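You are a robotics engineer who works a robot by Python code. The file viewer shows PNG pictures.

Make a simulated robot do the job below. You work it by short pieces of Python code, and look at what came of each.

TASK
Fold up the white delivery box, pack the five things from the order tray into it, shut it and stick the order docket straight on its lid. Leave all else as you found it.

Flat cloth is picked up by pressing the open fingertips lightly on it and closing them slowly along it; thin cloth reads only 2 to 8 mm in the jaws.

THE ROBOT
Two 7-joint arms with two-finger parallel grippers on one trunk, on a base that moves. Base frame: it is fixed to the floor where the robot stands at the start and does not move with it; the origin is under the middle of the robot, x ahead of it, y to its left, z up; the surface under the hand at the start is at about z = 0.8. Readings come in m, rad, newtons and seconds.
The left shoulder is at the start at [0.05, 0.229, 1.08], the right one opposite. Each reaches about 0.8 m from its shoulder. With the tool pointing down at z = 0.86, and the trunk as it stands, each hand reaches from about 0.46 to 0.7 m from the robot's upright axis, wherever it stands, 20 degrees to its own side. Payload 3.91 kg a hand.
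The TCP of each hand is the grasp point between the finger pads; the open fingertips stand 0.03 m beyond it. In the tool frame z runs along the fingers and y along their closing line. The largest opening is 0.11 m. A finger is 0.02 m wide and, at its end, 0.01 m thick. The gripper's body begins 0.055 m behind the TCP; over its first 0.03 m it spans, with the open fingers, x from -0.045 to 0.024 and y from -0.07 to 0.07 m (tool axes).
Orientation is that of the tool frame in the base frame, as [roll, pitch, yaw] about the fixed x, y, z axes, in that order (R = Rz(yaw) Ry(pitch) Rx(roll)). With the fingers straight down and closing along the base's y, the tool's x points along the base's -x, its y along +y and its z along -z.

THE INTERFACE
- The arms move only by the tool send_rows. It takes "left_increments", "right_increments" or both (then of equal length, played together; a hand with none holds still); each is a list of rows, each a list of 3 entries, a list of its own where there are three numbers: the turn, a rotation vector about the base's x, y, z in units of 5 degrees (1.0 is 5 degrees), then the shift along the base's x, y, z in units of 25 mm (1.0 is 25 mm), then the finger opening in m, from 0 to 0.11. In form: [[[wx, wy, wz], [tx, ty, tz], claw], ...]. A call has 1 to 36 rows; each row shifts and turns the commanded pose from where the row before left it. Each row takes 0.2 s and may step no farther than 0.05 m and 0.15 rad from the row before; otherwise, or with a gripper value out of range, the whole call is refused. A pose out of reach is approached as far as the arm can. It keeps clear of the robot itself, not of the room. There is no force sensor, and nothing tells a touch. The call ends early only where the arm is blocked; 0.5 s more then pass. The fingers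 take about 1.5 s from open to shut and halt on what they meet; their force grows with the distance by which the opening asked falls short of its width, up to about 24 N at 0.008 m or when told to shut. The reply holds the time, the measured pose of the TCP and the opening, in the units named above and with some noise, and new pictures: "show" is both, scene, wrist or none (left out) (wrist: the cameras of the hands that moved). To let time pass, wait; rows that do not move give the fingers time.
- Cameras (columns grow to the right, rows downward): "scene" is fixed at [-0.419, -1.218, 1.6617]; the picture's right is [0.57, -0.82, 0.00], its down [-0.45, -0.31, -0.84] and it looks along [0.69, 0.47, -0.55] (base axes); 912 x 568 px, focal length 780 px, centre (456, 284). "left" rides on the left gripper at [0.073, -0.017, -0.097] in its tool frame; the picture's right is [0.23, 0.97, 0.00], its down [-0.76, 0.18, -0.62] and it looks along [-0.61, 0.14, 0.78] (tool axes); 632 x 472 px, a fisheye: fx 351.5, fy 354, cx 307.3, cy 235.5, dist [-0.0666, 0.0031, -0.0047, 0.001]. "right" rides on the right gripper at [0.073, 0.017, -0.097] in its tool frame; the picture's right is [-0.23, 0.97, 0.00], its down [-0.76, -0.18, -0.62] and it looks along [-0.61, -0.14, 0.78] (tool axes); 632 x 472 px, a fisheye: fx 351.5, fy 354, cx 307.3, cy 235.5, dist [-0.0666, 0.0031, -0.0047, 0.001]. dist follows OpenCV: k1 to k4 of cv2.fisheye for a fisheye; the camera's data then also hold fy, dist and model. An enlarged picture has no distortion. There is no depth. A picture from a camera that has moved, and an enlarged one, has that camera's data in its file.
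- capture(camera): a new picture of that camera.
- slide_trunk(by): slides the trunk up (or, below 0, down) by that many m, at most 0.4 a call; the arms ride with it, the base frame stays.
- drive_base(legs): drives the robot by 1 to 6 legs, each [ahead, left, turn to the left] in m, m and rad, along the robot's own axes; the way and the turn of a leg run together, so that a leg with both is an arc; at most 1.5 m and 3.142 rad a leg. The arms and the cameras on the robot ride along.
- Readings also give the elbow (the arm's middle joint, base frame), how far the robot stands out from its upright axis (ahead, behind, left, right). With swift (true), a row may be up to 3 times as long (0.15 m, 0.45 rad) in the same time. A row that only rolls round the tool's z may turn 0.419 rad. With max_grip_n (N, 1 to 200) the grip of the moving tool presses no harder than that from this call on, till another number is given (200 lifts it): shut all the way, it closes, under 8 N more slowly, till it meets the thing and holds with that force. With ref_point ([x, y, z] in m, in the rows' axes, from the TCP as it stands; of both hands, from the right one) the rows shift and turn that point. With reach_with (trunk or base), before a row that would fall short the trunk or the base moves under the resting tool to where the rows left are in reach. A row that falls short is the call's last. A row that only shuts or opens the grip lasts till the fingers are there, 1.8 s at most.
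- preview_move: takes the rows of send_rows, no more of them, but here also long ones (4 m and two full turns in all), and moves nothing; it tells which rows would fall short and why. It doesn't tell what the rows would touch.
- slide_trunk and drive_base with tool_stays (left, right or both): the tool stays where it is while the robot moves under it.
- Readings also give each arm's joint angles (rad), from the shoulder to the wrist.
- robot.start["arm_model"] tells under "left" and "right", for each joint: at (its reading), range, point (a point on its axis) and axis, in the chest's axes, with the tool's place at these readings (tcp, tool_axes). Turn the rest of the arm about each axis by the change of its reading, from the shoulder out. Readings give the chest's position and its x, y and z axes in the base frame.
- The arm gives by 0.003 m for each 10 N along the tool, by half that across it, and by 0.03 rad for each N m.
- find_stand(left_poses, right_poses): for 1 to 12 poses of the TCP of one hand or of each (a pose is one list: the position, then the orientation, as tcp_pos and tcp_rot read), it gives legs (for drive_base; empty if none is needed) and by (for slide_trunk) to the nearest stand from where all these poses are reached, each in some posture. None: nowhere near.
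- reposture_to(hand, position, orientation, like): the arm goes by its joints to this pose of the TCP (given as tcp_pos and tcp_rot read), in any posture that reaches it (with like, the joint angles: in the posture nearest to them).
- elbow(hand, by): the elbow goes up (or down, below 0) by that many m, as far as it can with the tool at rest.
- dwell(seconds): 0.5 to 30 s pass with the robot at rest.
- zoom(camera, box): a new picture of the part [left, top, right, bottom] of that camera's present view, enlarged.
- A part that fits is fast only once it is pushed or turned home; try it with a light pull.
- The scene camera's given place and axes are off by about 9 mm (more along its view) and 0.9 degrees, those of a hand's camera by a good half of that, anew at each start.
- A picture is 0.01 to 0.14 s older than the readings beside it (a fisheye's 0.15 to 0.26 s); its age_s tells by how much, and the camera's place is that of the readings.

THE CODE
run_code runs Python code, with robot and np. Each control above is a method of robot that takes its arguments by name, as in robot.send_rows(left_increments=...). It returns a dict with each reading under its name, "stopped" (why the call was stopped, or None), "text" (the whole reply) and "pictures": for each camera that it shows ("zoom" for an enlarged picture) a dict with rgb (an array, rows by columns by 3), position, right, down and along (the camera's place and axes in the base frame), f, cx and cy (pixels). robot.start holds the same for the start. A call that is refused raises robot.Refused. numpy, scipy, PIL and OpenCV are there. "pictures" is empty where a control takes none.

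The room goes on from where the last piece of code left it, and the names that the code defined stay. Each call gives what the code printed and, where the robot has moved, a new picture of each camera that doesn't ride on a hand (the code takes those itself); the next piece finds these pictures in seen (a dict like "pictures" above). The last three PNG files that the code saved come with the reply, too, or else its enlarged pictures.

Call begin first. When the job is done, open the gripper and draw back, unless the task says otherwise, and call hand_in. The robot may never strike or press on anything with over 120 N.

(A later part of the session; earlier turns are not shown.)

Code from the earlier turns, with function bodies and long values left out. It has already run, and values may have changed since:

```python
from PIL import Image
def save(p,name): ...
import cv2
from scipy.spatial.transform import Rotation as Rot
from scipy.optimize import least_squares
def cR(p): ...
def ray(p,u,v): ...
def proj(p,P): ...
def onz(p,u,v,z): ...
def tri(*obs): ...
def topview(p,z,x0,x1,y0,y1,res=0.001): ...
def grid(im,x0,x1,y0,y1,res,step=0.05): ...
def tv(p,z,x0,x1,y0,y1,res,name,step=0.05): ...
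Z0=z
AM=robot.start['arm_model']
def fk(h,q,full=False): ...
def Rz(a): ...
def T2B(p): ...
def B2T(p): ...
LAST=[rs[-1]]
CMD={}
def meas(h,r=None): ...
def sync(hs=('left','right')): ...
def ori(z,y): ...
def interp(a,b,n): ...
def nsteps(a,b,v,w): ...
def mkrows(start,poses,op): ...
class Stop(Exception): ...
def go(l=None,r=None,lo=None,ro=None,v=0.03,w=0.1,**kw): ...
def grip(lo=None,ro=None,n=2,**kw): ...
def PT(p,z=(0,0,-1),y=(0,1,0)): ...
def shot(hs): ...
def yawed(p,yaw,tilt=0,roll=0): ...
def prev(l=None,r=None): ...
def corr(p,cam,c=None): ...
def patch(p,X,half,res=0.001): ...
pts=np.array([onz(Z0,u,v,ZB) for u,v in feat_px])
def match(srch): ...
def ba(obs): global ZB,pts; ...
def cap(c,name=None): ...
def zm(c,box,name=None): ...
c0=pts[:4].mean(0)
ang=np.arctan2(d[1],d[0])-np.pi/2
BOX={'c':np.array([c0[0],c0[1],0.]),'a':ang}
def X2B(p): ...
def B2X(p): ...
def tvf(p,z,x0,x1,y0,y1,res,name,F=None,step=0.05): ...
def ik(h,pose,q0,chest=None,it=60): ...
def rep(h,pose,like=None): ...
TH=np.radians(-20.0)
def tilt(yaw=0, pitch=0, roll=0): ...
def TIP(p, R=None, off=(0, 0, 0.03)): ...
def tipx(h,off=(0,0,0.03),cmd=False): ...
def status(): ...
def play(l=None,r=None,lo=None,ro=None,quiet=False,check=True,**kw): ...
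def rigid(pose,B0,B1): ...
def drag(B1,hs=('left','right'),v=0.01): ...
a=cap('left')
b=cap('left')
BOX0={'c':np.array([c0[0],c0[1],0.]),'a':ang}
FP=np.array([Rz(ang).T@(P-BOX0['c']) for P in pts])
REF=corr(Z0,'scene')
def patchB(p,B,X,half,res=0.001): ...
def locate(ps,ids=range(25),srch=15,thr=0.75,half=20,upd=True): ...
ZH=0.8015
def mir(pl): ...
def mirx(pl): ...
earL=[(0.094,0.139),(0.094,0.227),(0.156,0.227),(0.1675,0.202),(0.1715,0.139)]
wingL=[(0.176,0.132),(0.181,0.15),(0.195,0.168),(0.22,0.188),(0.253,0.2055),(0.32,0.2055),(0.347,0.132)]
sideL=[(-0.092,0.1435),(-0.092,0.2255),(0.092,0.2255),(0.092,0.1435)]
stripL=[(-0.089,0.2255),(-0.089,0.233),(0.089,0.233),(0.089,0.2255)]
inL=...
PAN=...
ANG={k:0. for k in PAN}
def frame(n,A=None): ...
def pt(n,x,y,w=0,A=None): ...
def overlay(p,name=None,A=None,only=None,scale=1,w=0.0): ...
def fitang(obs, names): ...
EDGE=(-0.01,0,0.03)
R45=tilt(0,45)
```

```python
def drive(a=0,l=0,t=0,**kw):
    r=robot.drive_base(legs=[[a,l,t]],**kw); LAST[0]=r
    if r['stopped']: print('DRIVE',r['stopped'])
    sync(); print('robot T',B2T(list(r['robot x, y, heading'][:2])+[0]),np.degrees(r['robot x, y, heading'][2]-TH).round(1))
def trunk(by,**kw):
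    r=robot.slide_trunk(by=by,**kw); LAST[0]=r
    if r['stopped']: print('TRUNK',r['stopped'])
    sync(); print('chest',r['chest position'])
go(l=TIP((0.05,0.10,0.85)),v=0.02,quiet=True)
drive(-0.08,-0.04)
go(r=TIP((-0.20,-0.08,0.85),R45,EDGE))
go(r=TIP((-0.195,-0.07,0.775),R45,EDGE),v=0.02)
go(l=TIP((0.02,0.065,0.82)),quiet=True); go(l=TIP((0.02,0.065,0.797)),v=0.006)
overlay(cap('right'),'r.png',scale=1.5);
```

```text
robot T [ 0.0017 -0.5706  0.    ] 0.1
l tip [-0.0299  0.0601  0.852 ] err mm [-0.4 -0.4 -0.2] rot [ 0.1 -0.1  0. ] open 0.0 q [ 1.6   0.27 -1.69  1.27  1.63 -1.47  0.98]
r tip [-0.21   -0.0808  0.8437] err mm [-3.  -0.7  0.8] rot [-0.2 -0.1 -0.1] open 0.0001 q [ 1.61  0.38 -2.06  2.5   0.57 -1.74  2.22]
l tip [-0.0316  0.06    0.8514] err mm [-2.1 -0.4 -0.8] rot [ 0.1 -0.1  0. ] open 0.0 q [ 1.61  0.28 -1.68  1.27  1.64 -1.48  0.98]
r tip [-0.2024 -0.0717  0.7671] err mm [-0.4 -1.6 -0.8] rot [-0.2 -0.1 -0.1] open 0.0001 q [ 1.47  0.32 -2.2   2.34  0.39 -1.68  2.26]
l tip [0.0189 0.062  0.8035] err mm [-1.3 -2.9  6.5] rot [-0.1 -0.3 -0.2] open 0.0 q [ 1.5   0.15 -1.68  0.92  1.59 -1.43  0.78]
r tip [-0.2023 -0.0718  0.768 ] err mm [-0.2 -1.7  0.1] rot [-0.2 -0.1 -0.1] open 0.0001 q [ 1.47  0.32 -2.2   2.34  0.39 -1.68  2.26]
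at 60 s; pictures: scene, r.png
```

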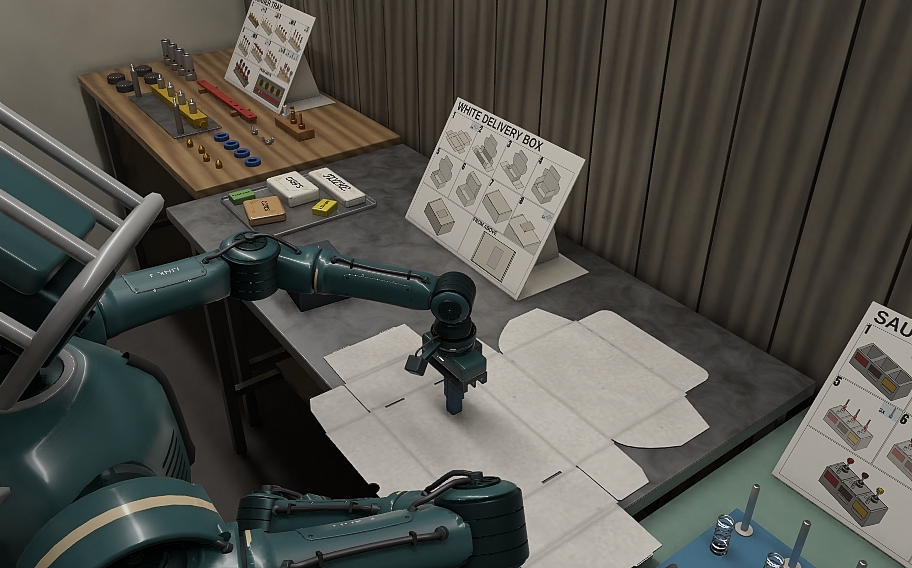

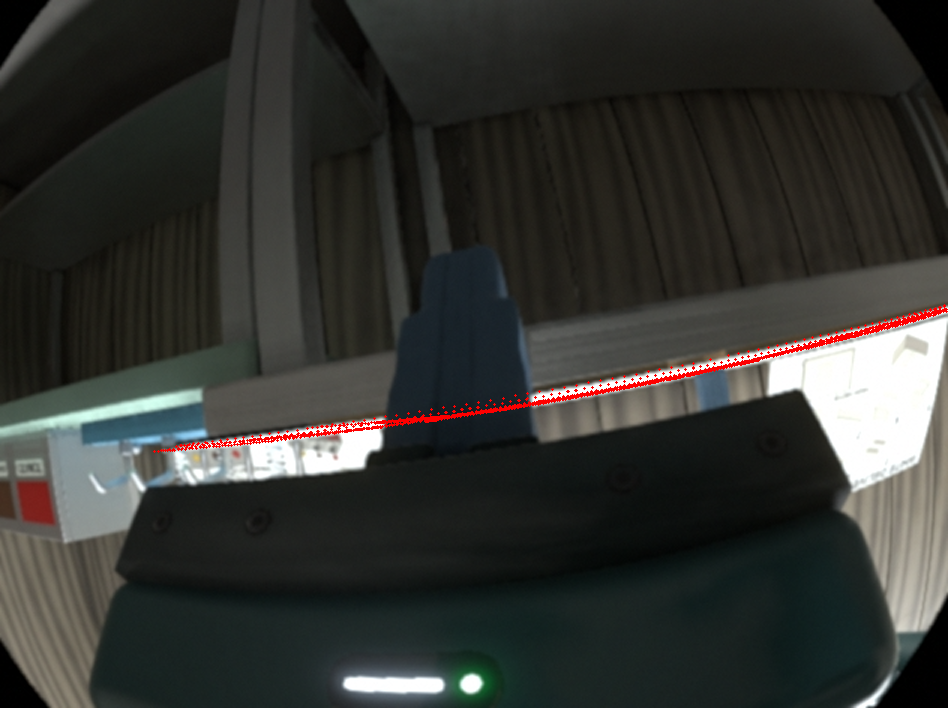

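```python
def Epose(th,rad=0.06,y=-0.07): return TIP(pt('F',-0.0905-rad,y,-0.0015,{'F':th}),R45,EDGE)
go(r=TIP((-0.156,-0.07,0.775),R45,EDGE),v=0.015,quiet=True)
go(r=Epose(45),v=0.008)
play(r=[Epose(t) for t in np.arange(50,91,5)])
a=zm('scene',[290,270,610,540],None); 
play(r=[Epose(t) for t in np.arange(85,34,-5)])
LAST[0]=robot.dwell(seconds=1)
b=zm('scene',[290,270,610,540],None)
overlay(a,'a.png',A={'F':90}); save(b,'b.png'); c=cap('right','r.png')
```

```text
l tip [0.0195 0.0635 0.8042] err mm [-0.7 -1.4  7.2] rot [-0.1 -0.3  0. ] open 0.0 q [ 1.49  0.14 -1.69  0.91  1.59 -1.42  0.77]
r tip [-0.1423 -0.0711  0.8351] err mm [-1.2 -1.  -0.7] rot [-0.3  0.1 -0.2] open 0.0001 q [ 1.64  0.43 -2.05  2.3   0.59 -1.53  2.06]
l tip [0.0205 0.0637 0.8035] err mm [ 0.2 -1.3  6.5] rot [-0.  -0.6  0.1] open 0.0 q [ 1.49  0.14 -1.69  0.91  1.58 -1.41  0.77]
r tip [-0.1026 -0.073   0.8544] err mm [-3.5 -2.8 -0. ] rot [-0.3  0.1 -0.3] open 0.0001 q [ 1.7   0.46 -2.01  2.2   0.66 -1.43  1.95]
l tip [0.0204 0.0637 0.8034] err mm [ 0.1 -1.2  6.4] rot [-0.  -0.5  0. ] open 0.0 q [ 1.5   0.14 -1.68  0.92  1.59 -1.43  0.77]
r tip [-0.1477 -0.0703  0.8278] err mm [-0.2 -0.2  0.2] rot [-0.2 -0.  -0.2] open 0.0001 q [ 1.64  0.42 -2.06  2.31  0.58 -1.55  2.09]
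at 69 s; pictures: scene, a.png, b.png, r.png
```

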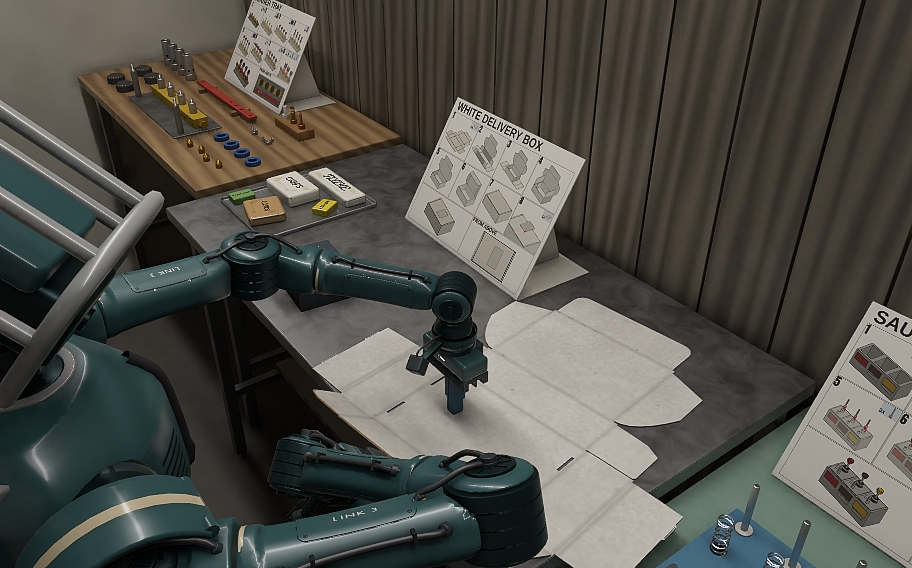

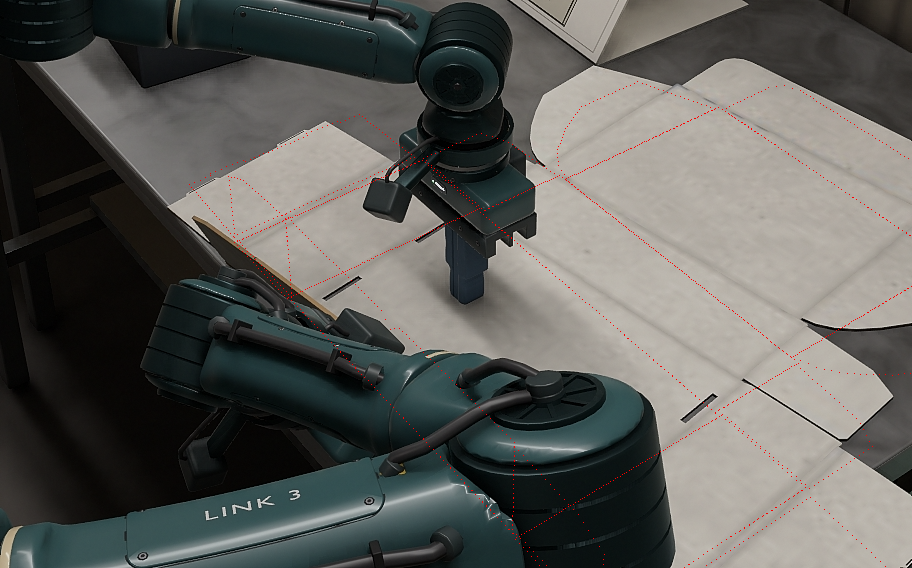

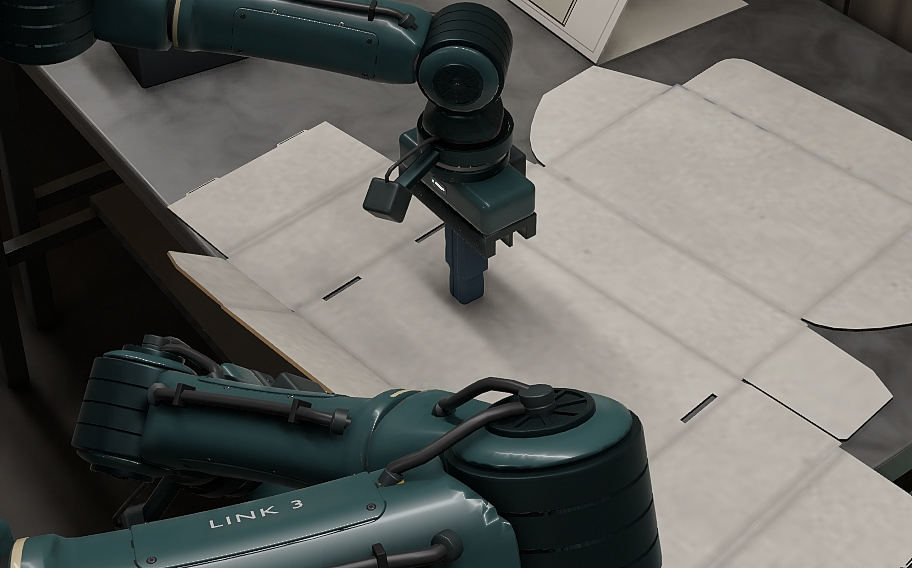

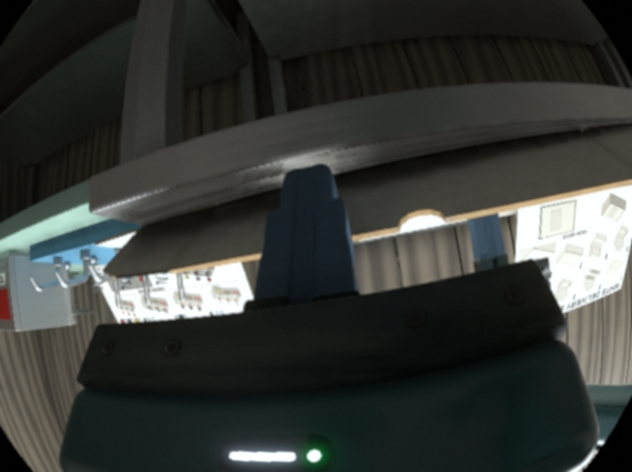

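```python
def rotB(about,deg):
    c=X2B(about)*[1,1,0]; BOX['c']=c+Rz(np.radians(deg))@(BOX['c']-c); BOX['a']+=np.radians(deg)
rotB((0.02,0.065,0),8)
locate([cap('scene'),b,cap('left')],ids=[0,1,2,3,4,5,6,8,9,11,13,16,17,19,21,22,23],srch=20)
ANG['F']=40
fitang([(b,168,252,'FL',-0.156,0.227),(b,178,268,'FL',-0.1675,0.202)],['F'])
overlay(b,'b.png')
ANG['F']=60
fitang([(a,193,216,'FL',-0.156,0.227)],['F'])
print(pt('FL',-0.156,0.227), tipx('right',EDGE))
```

```text
shift mm [6.3 0.1] deg 0.35 n [0, 3, 4, 5, 6, 8, 9, 11, 16, 17, 19, 22, 23, 0, 3, 4, 5, 9, 11, 16, 17, 19, 22, 0, 1, 5, 9, 21] res 0.4
shift mm [0.1 0.1] deg -0.04 n [0, 3, 4, 5, 6, 8, 9, 11, 16, 17, 19, 22, 23, 0, 3, 4, 5, 9, 11, 16, 17, 19, 22, 0, 1, 5, 9, 21] res 0.2
box T [ 0.5823 -0.5712  0.    ] 8.391343834497771
{'F': np.float64(36.2)} [-0.6  0.4 -1.8 -1.3]
{'F': np.float64(65.8)} [-0.4 -0.4]
[-0.1174  0.227   0.8612] [-0.1646 -0.0459  0.8348]
at 69 s; pictures: b.png
```

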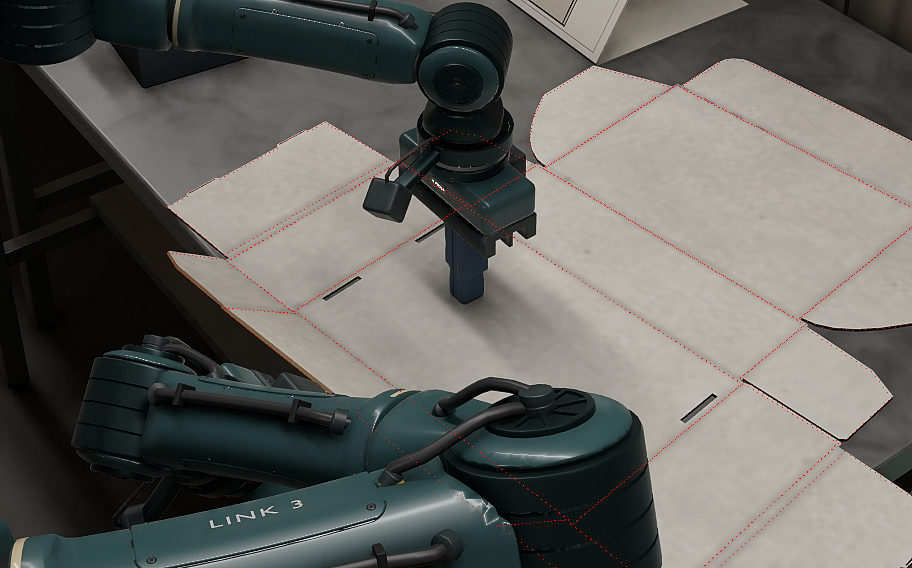

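```python
ANG['F']=36
go(l=TIP(tipx('left',cmd=True)+[0,0,0.05]),r=TIP((-0.24,-0.06,0.87),R45,EDGE) ,v=0.015,quiet=True) if False else None
P=CMD['left']; go(l=(P[0]+[0,0,0.05],P[1]),v=0.015,quiet=True)
P=CMD['right']; go(r=(P[0]+T2B((-0.03,0,0.0)),P[1]),v=0.015,quiet=True)
go(l=TIP((0.03,0.01,0.83)),lo=0.11,quiet=True); grip(lo=0.11,quiet=True)
go(l=TIP((0.03,0.01,0.799)),v=0.008)
drag({'c':T2B((0.572,-0.565,0)),'a':TH-np.radians(0.7)},hs=('left',),v=0.005)
LAST[0]=robot.dwell(seconds=0.5)
BIDS=[0,1,2,3,4,5,6,8,9,11,13,16,17,19,21,22,23]
locate([cap('scene'),cap('left')],ids=BIDS,srch=20)
b=zm('scene',[290,270,610,540]); overlay(b,'b.png');
```

```text
l tip [0.0289 0.0096 0.8024] err mm [-1.2 -0.4  3.4] rot [-0.  -0.1  0.1] open 0.1095 q [ 1.47 -0.16 -1.62  0.44  1.56 -1.46  0.74]
r tip [-0.2026 -0.0415  0.8284] err mm [-1.6 -1.1  0.8] rot [-0.2 -0.1 -0.1] open 0.0001 q [ 1.61  0.39 -2.06  2.39  0.56 -1.65  2.15]
l tip [0.0293 0.0072 0.803 ] err mm [-0.9 -2.8  4. ] rot [-0.  -0.5  0.6] open 0.1093 q [ 1.47 -0.09 -1.62  0.59  1.54 -1.46  0.68]
r tip [-0.1827 -0.0791  0.8281] err mm [-1.1 -1.5  0.5] rot [-0.2 -0.2 -0.1] open 0.0001 q [ 1.61  0.39 -2.06  2.39  0.56 -1.65  2.15]
shift mm [-9.3 -4.1] deg 1.28 n [0, 5, 6, 11, 0, 9] res 9.4
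shift mm [-2.3  4.4] deg -0.6 n [0, 6, 11, 13, 21, 0, 1, 21] res 9.4
box T [ 0.5603 -0.5646  0.    ] -0.021073628519536033
at 77 s; pictures: scene, b.png
```

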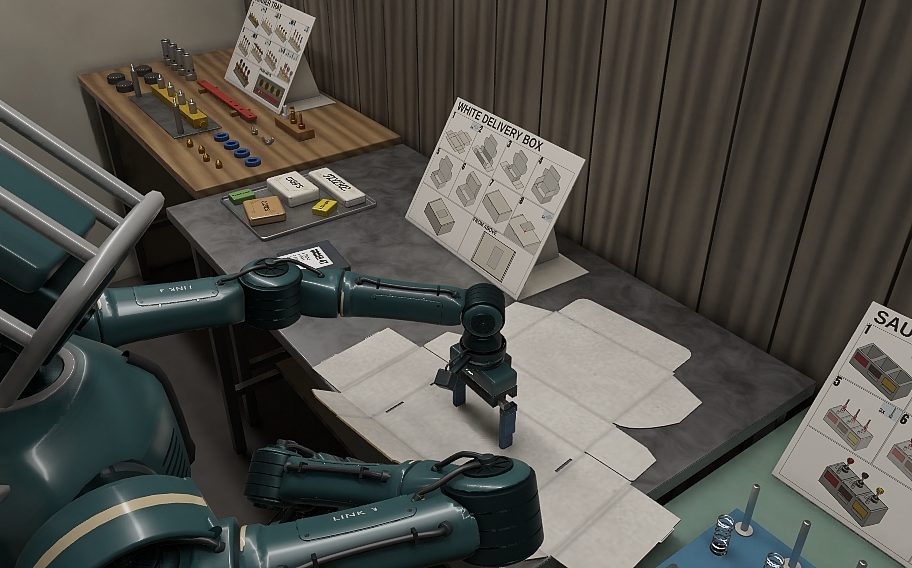

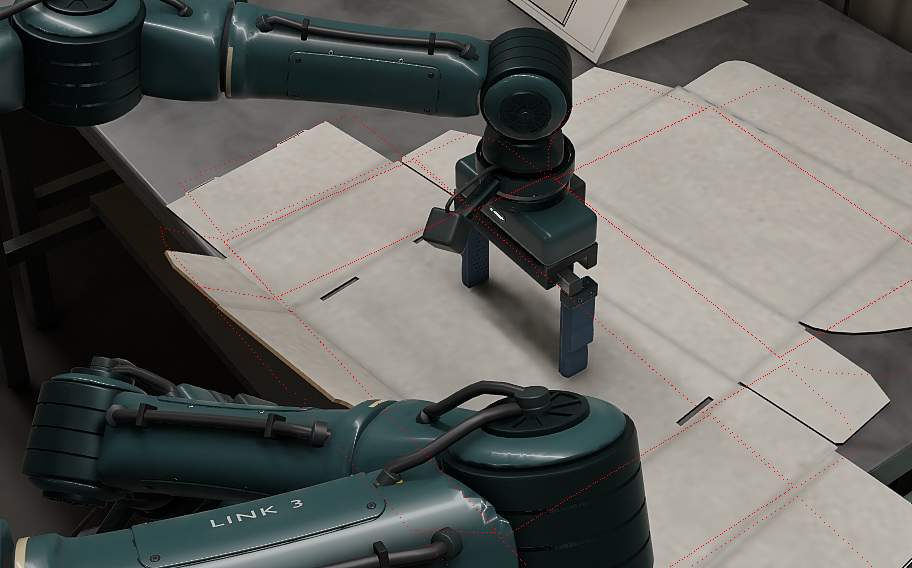

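```python
BOX['c']=T2B((0.580,-0.571,0)); BOX['a']=TH+np.radians(8.3)
locate([cap('scene'),b,cap('left')],ids=BIDS,srch=12)
fitang([(b,165,251,'FL',-0.156,0.227)],['F'])
a=zm('scene',[440,260,600,370]); overlay(a,'a.png'); status()
```

```text
shift mm [-0.8  0.1] deg -0.39 n [0, 3, 4, 5, 6, 8, 9, 11, 13, 16, 17, 19, 21, 22, 23, 0, 3, 4, 5, 9, 11, 13, 16, 17, 19, 21, 0, 1, 3, 21] res 0.4
shift mm [-0.   0.1] deg -0.03 n [0, 3, 4, 5, 6, 8, 9, 11, 13, 16, 17, 19, 21, 22, 23, 0, 3, 4, 5, 9, 11, 13, 16, 17, 19, 21, 0, 1, 3, 21] res 0.1
box T [ 0.5791 -0.571   0.    ] 7.881132330710813
{'F': np.float64(36.8)} [0.2 0.1]
l tip [0.0238 0.0097 0.803 ] err mm [-1.3 -2.6  4. ] rot [-0.  -0.4  0.7] open 0.1093 q [ 1.47 -0.09 -1.62  0.59  1.54 -1.46  0.68]
r tip [-0.1987 -0.044   0.8281] err mm [-1.3 -1.3  0.5] rot [-0.2 -0.1 -0.1] open 0.0001 q [ 1.61  0.39 -2.06  2.39  0.56 -1.65  2.15]
at 77 s; pictures: a.png
```

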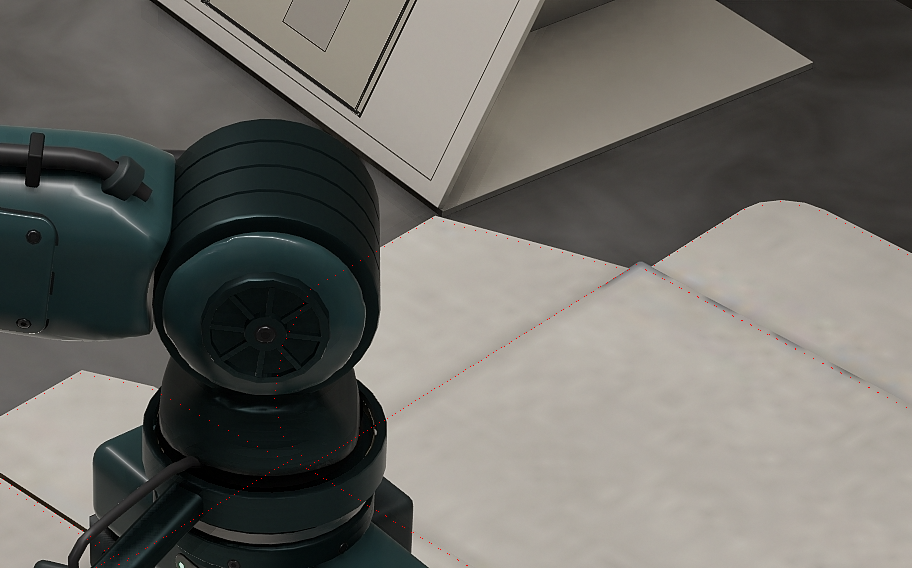

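```python
def chestT(X,Y,Z,hd=0): return T2B((X,Y,Z)),Rz(TH+np.radians(hd))
def margin(h,q):
    lim=np.array(AM[h]['range']); return np.minimum(q-lim[:,0],lim[:,1]-q)
def pathcheck(h,poses,q0,chest):
    q=q0; worst=9; we=0; wj=None
    for i,p in enumerate(poses):
        q,e=ik(h,p,q,chest,it=60 if i==0 else 25); m=margin(h,q)
        if m.min()<worst: worst=m.min(); wj=(i,int(m.argmin())+1)
        we=max(we,e)
    return round(we,4),round(worst,2),wj,q.round(2)
def Fpinch(th,y=-0.04,rad=0.04,yaw=90): return TIP(pt('F',-0.0905-rad,y,0,{'F':th}),tilt(yaw,90-th))
q0=np.array([1.6,0.4,-1.8,1.6,1.5,-1.4,0.0])
for X in (0.0,0.06,0.12):
  for Z in (1.08,1.18,1.27):
    print(X,Z,pathcheck('right',[Fpinch(t) for t in range(35,146,10)],q0,chestT(X,-0.55,Z)))
```

```text
0.0 1.08 (np.float64(0.1118), np.float64(0.0), (9, 4), array([ 1.44, -0.25, -1.61,  0.03,  1.78, -2.01, -1.34]))
0.0 1.18 (np.float64(0.1023), np.float64(0.0), (10, 4), array([ 1.29, -0.09, -1.51,  0.33,  1.66, -2.01, -1.22]))
0.0 1.27 (np.float64(0.1292), np.float64(0.0), (8, 4), array([ 1.15, -0.08, -1.4 ,  0.33,  1.44, -2.01, -1.25]))
0.06 1.08 (np.float64(0.1033), np.float64(0.0), (10, 6), array([ 1.42, -0.13, -1.74,  0.33,  1.98, -2.01, -1.16]))
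0.06 1.18 (np.float64(0.0599), np.float64(0.0), (11, 6), array([ 1.24, -0.26, -1.6 ,  0.03,  1.69, -2.01, -1.36]))
0.06 1.27 (np.float64(0.0825), np.float64(0.0), (10, 4), array([ 1.1 , -0.1 , -1.45,  0.33,  1.52, -2.01, -1.22]))
0.12 1.08 (np.float64(0.021), np.float64(0.0), (0, 4), array([ 1.46,  0.02, -1.92,  0.76,  2.29, -2.01, -0.94]))
0.12 1.18 (np.float64(0.0384), np.float64(0.0), (11, 6), array([ 1.18, -0.24, -1.69,  0.14,  1.8 , -2.01, -1.27]))
0.12 1.27 (np.float64(0.0391), np.float64(0.0), (11, 4), array([ 1.05, -0.27, -1.56,  0.03,  1.58, -1.99, -1.36]))
at 77 s; pictures: none, as the robot has not moved
```

```python
def pinch(n,x,y,inward,camside,A=None,w=0):
    # fingertip at flat point (x,y) of panel n; fingers point along the flat direction 'inward'; tool x (camera side) along +-(normal x z)
    R,t=frame(n,A); z=np.array([inward[0],inward[1],0.]); z/=np.linalg.norm(z)
    return TIP(pt(n,x,y,w,A),R@ori(z,(0,0,camside)))
def dirv(deg): return (np.cos(np.radians(deg)),np.sin(np.radians(deg)))
BOXs=dict(BOX); BOX.update(c=T2B((0.56,-0.565,0)),a=TH)
for beta in (0,30,45):
 for cs in (1,-1):
  P=[pinch('F',-0.135,-0.03,dirv(beta),cs,{'F':t}) for t in range(37,138,10)]
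  print('beta',beta,'cam',(Rz(BOX['a']).T@P[5][1][:,0]).round(2))
  for X in (0.06,0.13):
   for Z in (1.08,1.2):
    best=min([pathcheck('right',P,np.array([1.6,0.4,-1.8,1.6,1.2,-1.4,q7]),chestT(X,-0.55,Z)) for q7 in (-1,2)],key=lambda r:r[0]-0.01*r[1]); print('  ',X,Z,*best)
BOX.update(BOXs)
```

```text
beta 0 cam [0. 1. 0.]
   0.06 1.08 0.3002 0.0 (4, 7) [ 1.31 -0.05 -1.3   0.52  1.78 -2.01 -3.  ]
   0.06 1.2 0.0315 0.0 (5, 6) [ 1.2  -0.28 -1.57  0.03  1.72 -1.99  1.92]
   0.13 1.08 0.1744 0.0 (5, 7) [ 1.14  0.18 -1.17  1.17  1.82 -2.01 -3.  ]
   0.13 1.2 0.1293 0.0 (5, 6) [ 1.22  0.13 -1.73  0.95  2.   -1.77  2.4 ]
beta 0 cam [-0. -1.  0.]
   0.06 1.08 0.0072 0.0 (10, 6) [ 1.44 -0.   -1.72  0.65  2.13 -2.01 -0.84]
   0.06 1.2 0.0129 0.0 (10, 4) [ 1.2  -0.28 -1.55  0.03  1.7  -1.99 -1.22]
   0.13 1.08 0.0 0.01 (1, 4) [ 1.44  0.23 -1.68  1.2   2.19 -1.85 -0.55]
   0.13 1.2 0.0601 0.0 (4, 6) [ 1.19  0.13 -1.67  0.95  1.96 -1.79 -0.73]
beta 30 cam [-0.03  0.87  0.5 ]
   0.06 1.08 0.0 0.02 (0, 4) [ 1.28  0.37 -1.43  1.04  2.24 -1.7   2.48]
   0.06 1.2 0.0 0.29 (10, 6) [ 1.06  0.21 -1.31  0.7   1.98 -1.71  2.23]
   0.13 1.08 0.0805 0.0 (0, 4) [ 1.29  0.56 -1.52  1.46  2.29 -1.49  2.6 ]
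   0.13 1.2 0.0 0.15 (2, 4) [ 0.99  0.44 -1.38  1.21  2.03 -1.52  2.43]
beta 30 cam [ 0.03 -0.87 -0.5 ]
   0.06 1.08 0.0 0.02 (0, 4) [ 1.22  0.36 -1.3   1.04  2.13 -1.75 -0.63]
   0.06 1.2 0.0 0.28 (10, 6) [ 1.05  0.2  -1.27  0.7   1.94 -1.73 -0.91]
   0.13 1.08 0.0832 0.0 (0, 4) [ 1.12  0.53 -1.27  1.46  2.12 -1.61 -0.45]
   0.13 1.2 0.0 0.15 (2, 4) [ 0.94  0.43 -1.29  1.21  1.96 -1.57 -0.69]
beta 45 cam [-0.04  0.71  0.71]
   0.06 1.08 0.0 0.11 (0, 4) [ 1.11  0.51 -1.23  1.2   2.23 -1.54  2.51]
   0.06 1.2 0.0 0.41 (10, 6) [ 0.91  0.33 -1.11  0.87  2.   -1.6   2.26]
   0.13 1.08 0.0415 0.0 (0, 4) [ 1.08  0.69 -1.32  1.57  2.27 -1.35  2.6 ]
   0.13 1.2 0.0 0.24 (2, 4) [ 0.78  0.54 -1.14  1.3   2.02 -1.43  2.41]
beta 45 cam [ 0.04 -0.71 -0.71]
   0.06 1.08 0.0 0.11 (0, 4) [ 1.01  0.47 -1.04  1.2   2.09 -1.62 -0.57]
   0.06 1.2 0.0 0.39 (10, 6) [ 0.88  0.32 -1.05  0.87  1.95 -1.62 -0.87]
   0.13 1.08 0.0453 0.0 (0, 4) [ 0.88  0.62 -1.01  1.57  2.08 -1.5  -0.44]
   0.13 1.2 0.0 0.24 (2, 4) [ 0.73  0.51 -1.05  1.3   1.95 -1.48 -0.71]
at 77 s; pictures: none, as the robot has not moved
```

```python
P=CMD['left']; go(l=(P[0]+[0,0,0.05],P[1]),v=0.015,quiet=True)
go(l=TIP((-0.05,0.25,0.90)),lo=0,quiet=True)
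trunk(0.11)
def FP_(t,y=-0.035,rad=0.046,beta=25): return pinch('F',-0.0905-rad,y,dirv(beta),1,{'F':t})
def back(p,d): return p[0]-p[1][:,2]*d,p[1]
pre=back(FP_(37),0.06)
go(r=(pre[0]+[0,0,0.08],pre[1]),ro=0.024)
drive(0.07,0.02)
go(r=(pre[0]+[0,0,0.06],pre[1]),quiet=True)
go(r=pre,v=0.02)
b=zm('scene',[290,270,610,540]); overlay(b,'b.png'); overlay(cap('right'),'r.png',scale=1.5);
```

```text
chest [-0.1924, -0.5348, 1.2017]
l tip [-0.0498  0.2485  1.0099] err mm [ 0.8 -0.9  1. ] rot [ 0.  -0.1 -0. ] open 0.0 q [ 1.57  0.81 -1.48  1.64  1.57 -1.67  0.96]
r tip [-0.1707 -0.0599  0.943 ] err mm [-0.1  0.4  0.9] rot [ 0.2 -0.2 -0.1] open 0.024 q [ 0.87  1.04 -1.42  2.39  0.19 -0.81  2.92]
robot T [ 0.0723 -0.5512  0.    ] 0.4
PREVIEW (chunk 0): right hand would fall short: row 3 (row 3: joint 4 at its end (1 is at the shoulder); short by 0.018 m and 0.0 rad; the last pose is in reach with the trunk moved by 0.05 m; with reach_with the robot looks for a place from which the rows are in reach)
Traceback (most recent call last):
  File "code27", line 10, in <module>
    go(r=(pre[0]+[0,0,0.06],pre[1]),quiet=True)
    ~~^^^^^^^^^^^^^^^^^^^^^^^^^^^^^^^^^^^^^^^^^
  File "code7", line 58, in go
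    return play(interp(CMD['left'],l,n) if l is not None else None,interp(CMD['right'],r,n) if r is not None else None,lo,ro,**kw)
  File "code16", line 18, in play
    print('PREVIEW (chunk %d):'%s,pv['text']); raise Stop()
                                               ^^^^^^^^^^^^
Stop
at 88 s; pictures: scene
```

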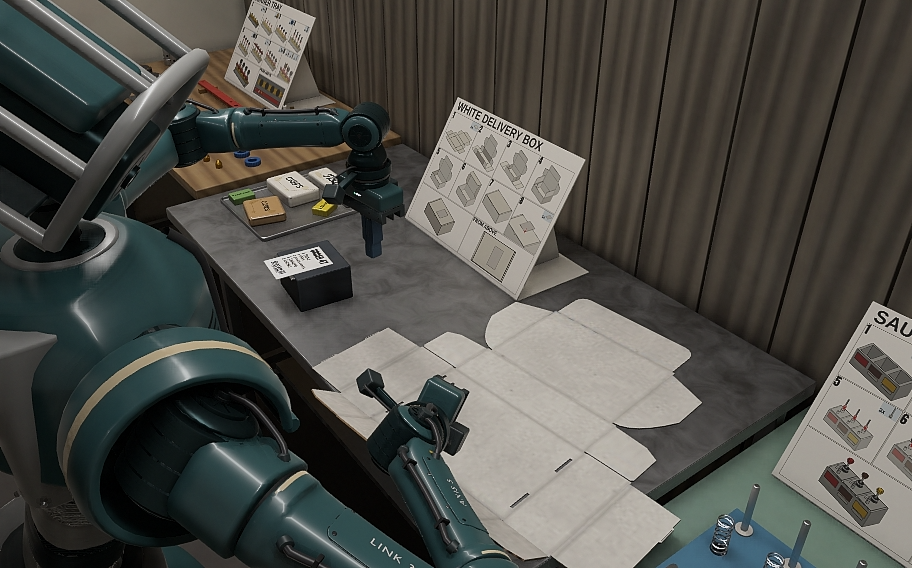

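```python
pre=back(FP_(37),0.055)
go(r=pre,v=0.02)
b=zm('scene',[290,270,610,540]); overlay(b,'b.png'); overlay(cap('right'),'r.png',scale=1.5);
```

```text
l tip [0.0222 0.2597 1.0092] err mm [0.  0.  0.5] rot [ 0.  -0.1 -0. ] open 0.0 q [ 1.57  0.81 -1.48  1.64  1.57 -1.67  0.96]
r tip [-0.1668 -0.0601  0.8615] err mm [ 0.3 -1.8  2.4] rot [-0.2  0.1 -0. ] open 0.024 q [ 0.17  1.06 -1.08  2.37 -0.17 -0.67  2.84]
at 90 s; pictures: scene, b.png, r.png
```

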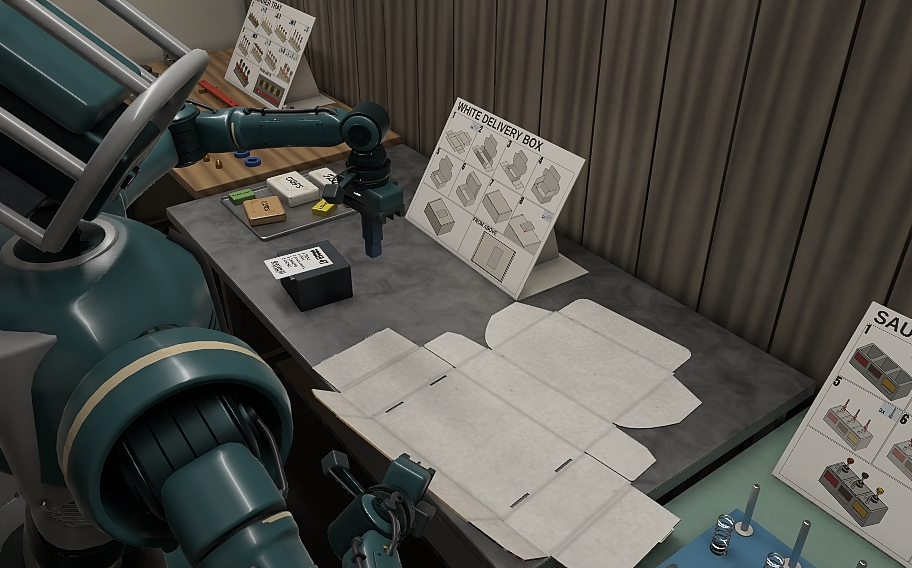

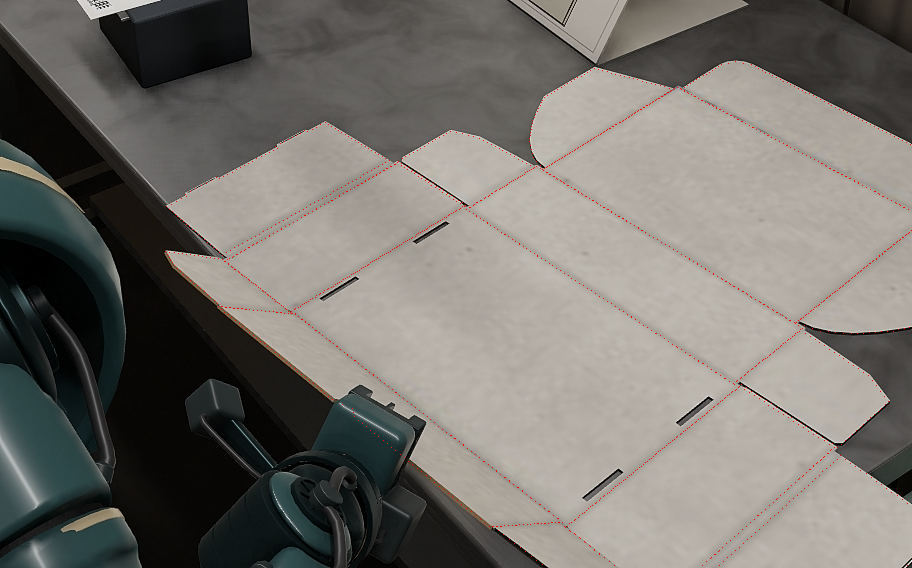

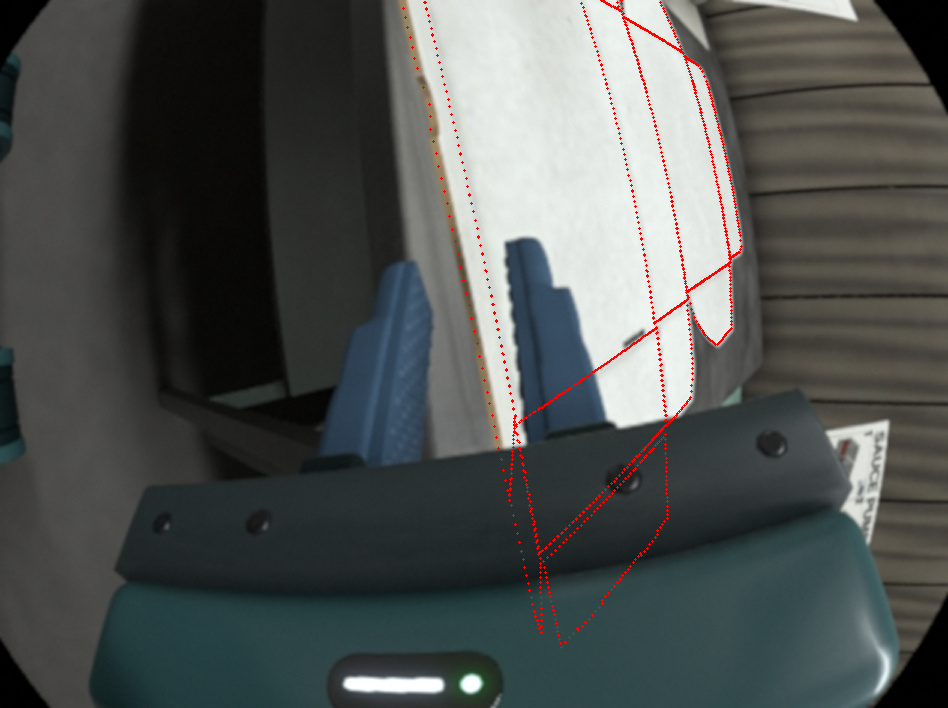

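```python
go(r=FP_(37),v=0.012,quiet=True); grip(ro=0.0)
ANG['F']=37
drag({'c':T2B((0.562,-0.565,0)),'a':TH},hs=('right',),v=0.005)
LAST[0]=robot.dwell(seconds=0.5)
locate([cap('scene'),cap('left')],ids=BIDS,srch=20)
print(prev(r=[FP_(t) for t in np.arange(40,141,4)])['text'])
```

```text
l tip [0.0221 0.2597 1.0091] err mm [0.  0.  0.4] rot [0. 0. 0.] open 0.0 q [ 1.57  0.81 -1.48  1.64  1.57 -1.67  0.96]
r tip [-0.1274 -0.0352  0.8319] err mm [-0.1 -0.2  2.8] rot [-0.2  0.1 -0. ] open 0.003 q [ 0.17  0.85 -1.02  2.19 -0.07 -0.66  2.66]
l tip [0.0035 0.2543 1.0092] err mm [0.  0.  0.5] rot [ 0.  -0.1 -0. ] open 0.0 q [ 1.57  0.81 -1.48  1.64  1.57 -1.67  0.96]
r tip [-0.127  -0.0343  0.8307] err mm [0.2 0.7 1.5] rot [-0.1 -0.1  0.1] open 0.003 q [-0.08  0.63 -0.88  2.23 -0.26 -0.82  2.59]
shift mm [1.5 0.3] deg 0.13 n [0, 1, 2, 3, 4, 5, 6, 8, 9, 11, 13, 16, 17, 19, 21, 22, 23, 1, 11, 13, 21, 22] res 0.2
shift mm [-0.1  0.1] deg -0.01 n [0, 1, 2, 3, 4, 5, 6, 8, 9, 11, 13, 16, 17, 19, 21, 22, 23, 1, 11, 13, 21, 22] res 0.1
box T [ 0.5634 -0.5645  0.    ] 0.12363231257223285
every row is in reach
at 95 s; pictures: scene
```

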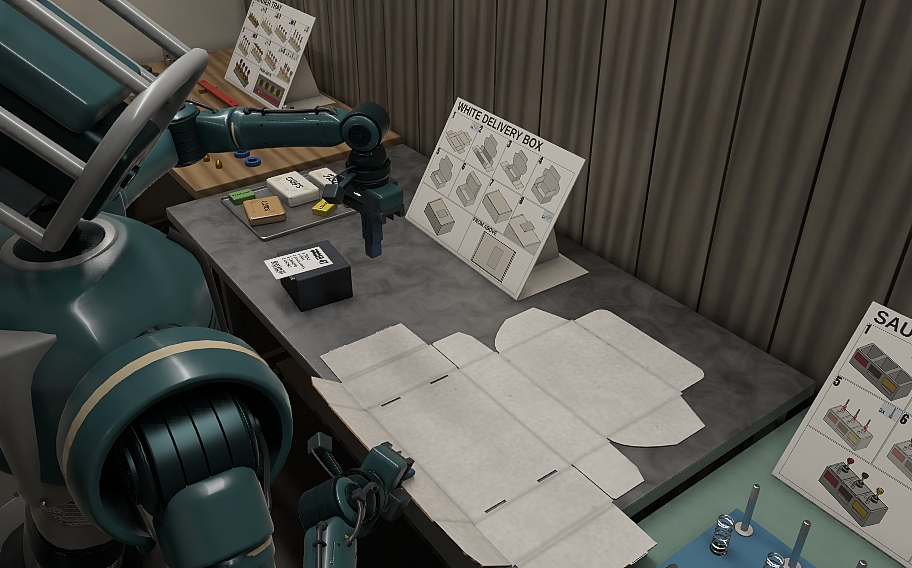

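```python
BOX['c']=T2B((0.562,-0.565,0)); BOX['a']=TH
play(r=[FP_(t) for t in np.arange(40,119,3)])
a=zm('scene',[290,270,610,540]); overlay(a,'a.png',A={'F':118})
play(r=[FP_(t) for t in np.arange(115,87,-3)])
grip(ro=0.07); LAST[0]=robot.dwell(seconds=1)
locate([cap('scene'),cap('left')],ids=BIDS,srch=12)
b=zm('scene',[290,270,610,540]); overlay(b,'b.png',A={'F':88}); overlay(cap('right'),'r.png',scale=1.5,A={'F':88});
```

```text
l tip [0.0035 0.2544 1.0091] err mm [-0.   0.1  0.4] rot [ 0.  -0.1 -0. ] open 0.0 q [ 1.57  0.81 -1.48  1.64  1.57 -1.67  0.96]
r tip [-0.0681 -0.0351  0.8438] err mm [ 0.9 -0.2  1.6] rot [ 0.1  0.2 -0.2] open 0.003 q [ 0.73  0.29 -0.74  1.32  1.32 -1.81  2.43]
l tip [0.0033 0.2545 1.0091] err mm [-0.2  0.2  0.4] rot [ 0.  -0.1 -0. ] open 0.0 q [ 1.57  0.81 -1.48  1.64  1.57 -1.67  0.96]
r tip [-0.0936 -0.0347  0.8484] err mm [-1.5  0.2  0.9] rot [ 0.2  0.1 -0.1] open 0.003 q [ 0.51  0.49 -0.77  1.92  0.98 -1.53  2.5 ]
l tip [0.0035 0.2543 1.0092] err mm [0.  0.  0.5] rot [ 0.  -0.1 -0. ] open 0.0 q [ 1.57  0.81 -1.48  1.64  1.57 -1.67  0.96]
r tip [-0.0927 -0.0349  0.8471] err mm [-0.7  0.1 -0.3] rot [ 0.  -0.2 -0.1] open 0.0703 q [ 0.51  0.49 -0.77  1.92  0.97 -1.53  2.5 ]
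shift mm [ 0.9 -0.5] deg -0.21 n [0, 3, 4, 5, 6, 8, 9, 11, 13, 16, 17, 19, 22, 23, 1, 11, 13, 21, 22] res 0.3
shift mm [0.1 0. ] deg -0.03 n [0, 3, 4, 5, 6, 8, 9, 11, 13, 16, 17, 19, 22, 23, 1, 11, 13, 21, 22] res 0.1
box T [ 0.563  -0.5655  0.    ] -0.23717303915072246
at 106 s; pictures: scene, a.png, b.png, r.png
```

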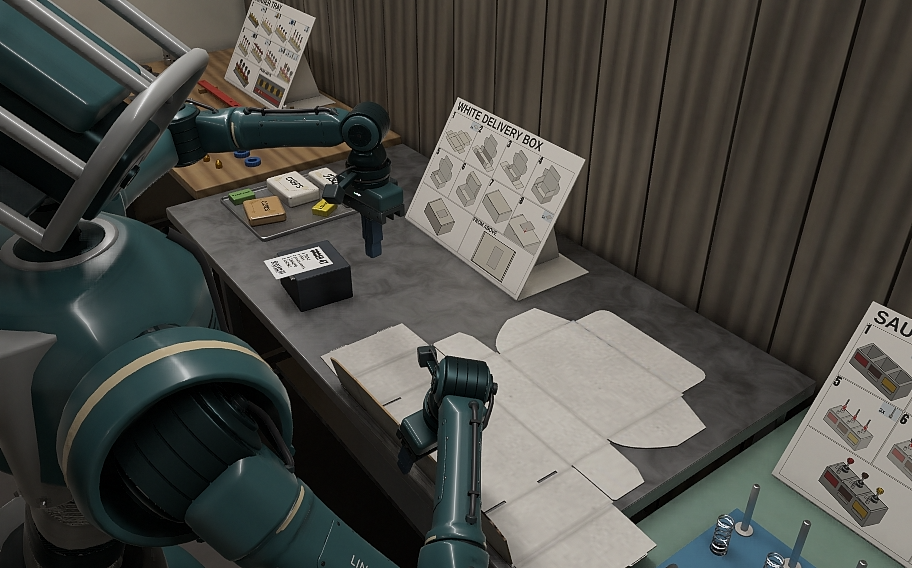

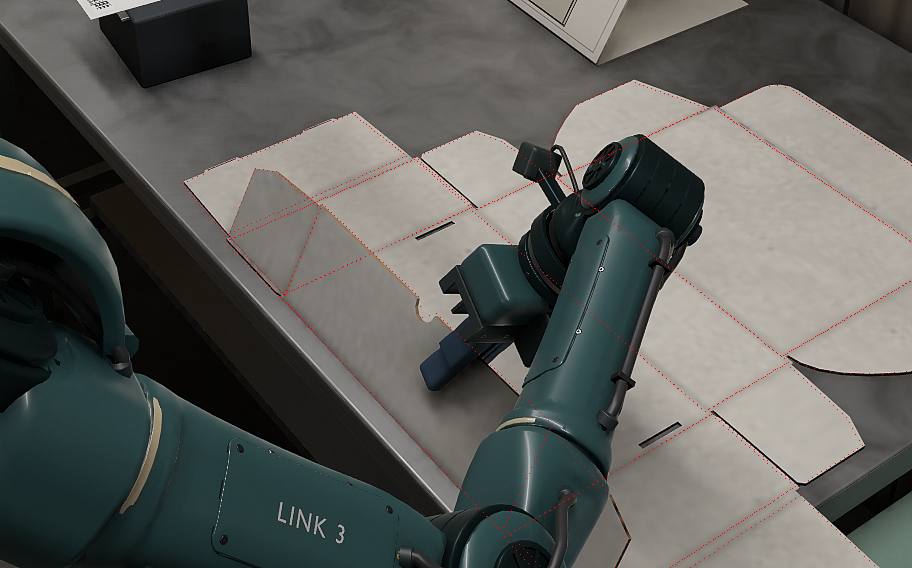

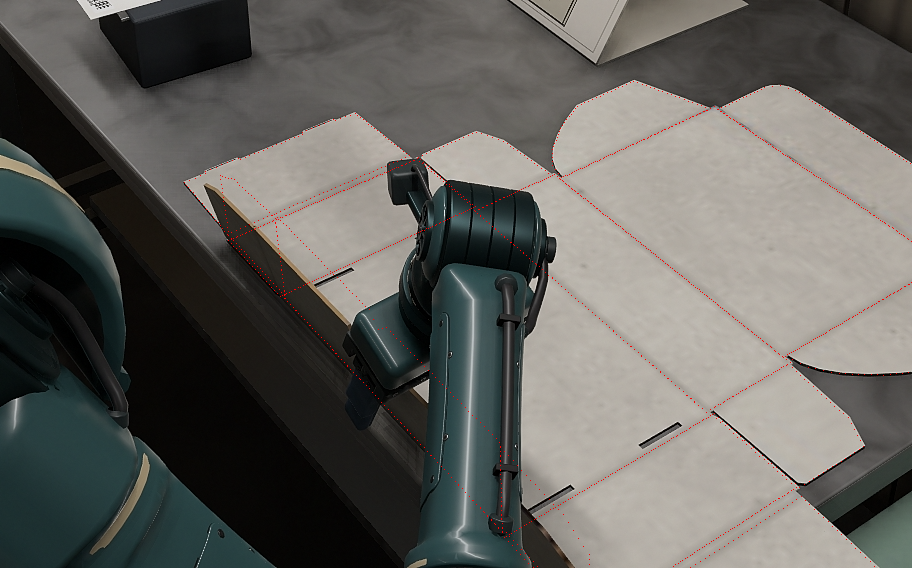

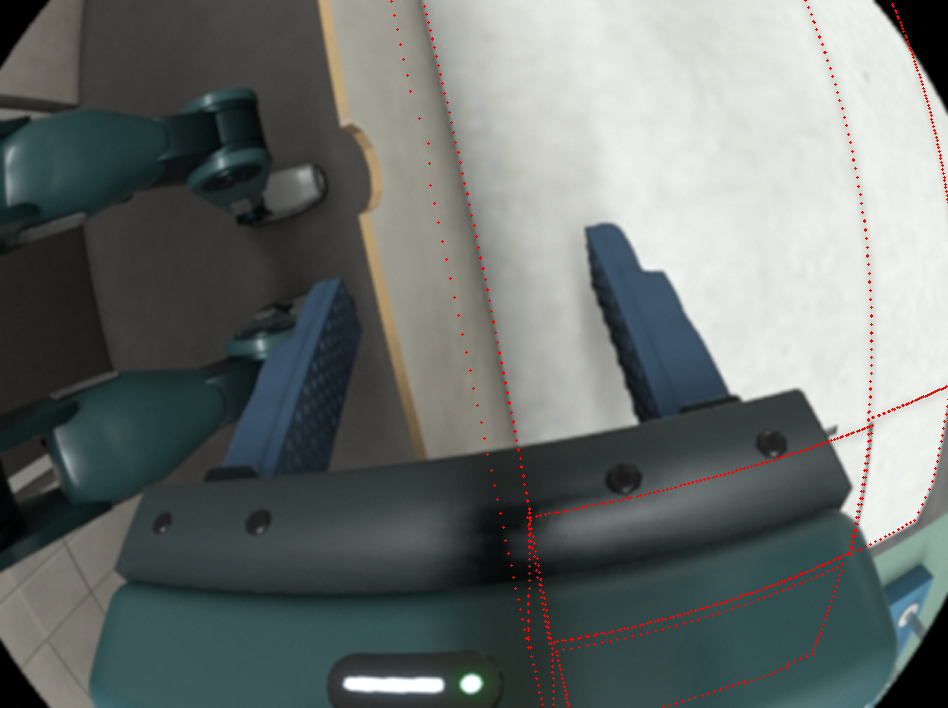

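```python
c=cap('right'); ANG['F']=76
fitang([(b,205,184,'FL',-0.156,0.227),(c,345/1.5,125/1.5,'F',-0.175,0.011),(c,364/1.5,215/1.5,'F',-0.175,-0.011)],['F'])
t0=ANG['F']
play(r=[FP_(t) for t in np.linspace(88,t0,4)],quiet=True); grip(ro=0,quiet=True)
play(r=[FP_(t) for t in np.linspace(t0,134,20)])
a=zm('scene',[290,270,610,540]); overlay(a,'a.png',A={'F':134})
play(r=[FP_(t) for t in np.linspace(131,88,15)],quiet=True)
grip(ro=0.07); LAST[0]=robot.dwell(seconds=1)
locate([cap('scene'),cap('left')],ids=BIDS,srch=12)
b=zm('scene',[290,270,610,540]); overlay(b,'b.png',A={'F':88}); c=cap('right'); overlay(c,'r.png',scale=1.5,A={'F':88});
```

```text
{'F': np.float64(76.6)} [ 0.2 -1.4 -2.5 -8.  -3.2 -8. ]
l tip [0.0005 0.2541 1.0099] err mm [-0.9 -0.7  1.2] rot [ 0.  -0.1 -0. ] open 0.0 q [ 1.57  0.81 -1.48  1.64  1.58 -1.67  0.96]
r tip [-0.0584 -0.0344  0.8352] err mm [0.  0.6 0.8] rot [ 0.  -0.3 -0. ] open 0.0027 q [ 0.9   0.2  -0.9   0.88  1.54 -1.87  2.33]
l tip [0.0007 0.2541 1.0097] err mm [-0.7 -0.6  1. ] rot [ 0.  -0.1 -0. ] open 0.0 q [ 1.57  0.81 -1.48  1.64  1.58 -1.67  0.96]
r tip [-0.0924 -0.0342  0.8492] err mm [-0.1  0.8  1.8] rot [ 0.   0.4 -0.2] open 0.0698 q [ 0.61  0.57 -0.9   1.92  1.06 -1.44  2.57]
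shift mm [ 1.  -0.9] deg -0.32 n [3, 4, 5, 6, 8, 9, 11, 13, 16, 17, 19, 22, 23, 1, 5, 11, 13, 21, 22] res 0.3
shift mm [-0.1 -0.1] deg 0.02 n [3, 4, 5, 6, 8, 9, 11, 13, 16, 17, 19, 22, 23, 1, 5, 11, 13, 21, 22] res 0.1
box T [ 0.5639 -0.5665  0.    ] -0.538669923368075
at 118 s; pictures: scene, a.png, b.png, r.png
```

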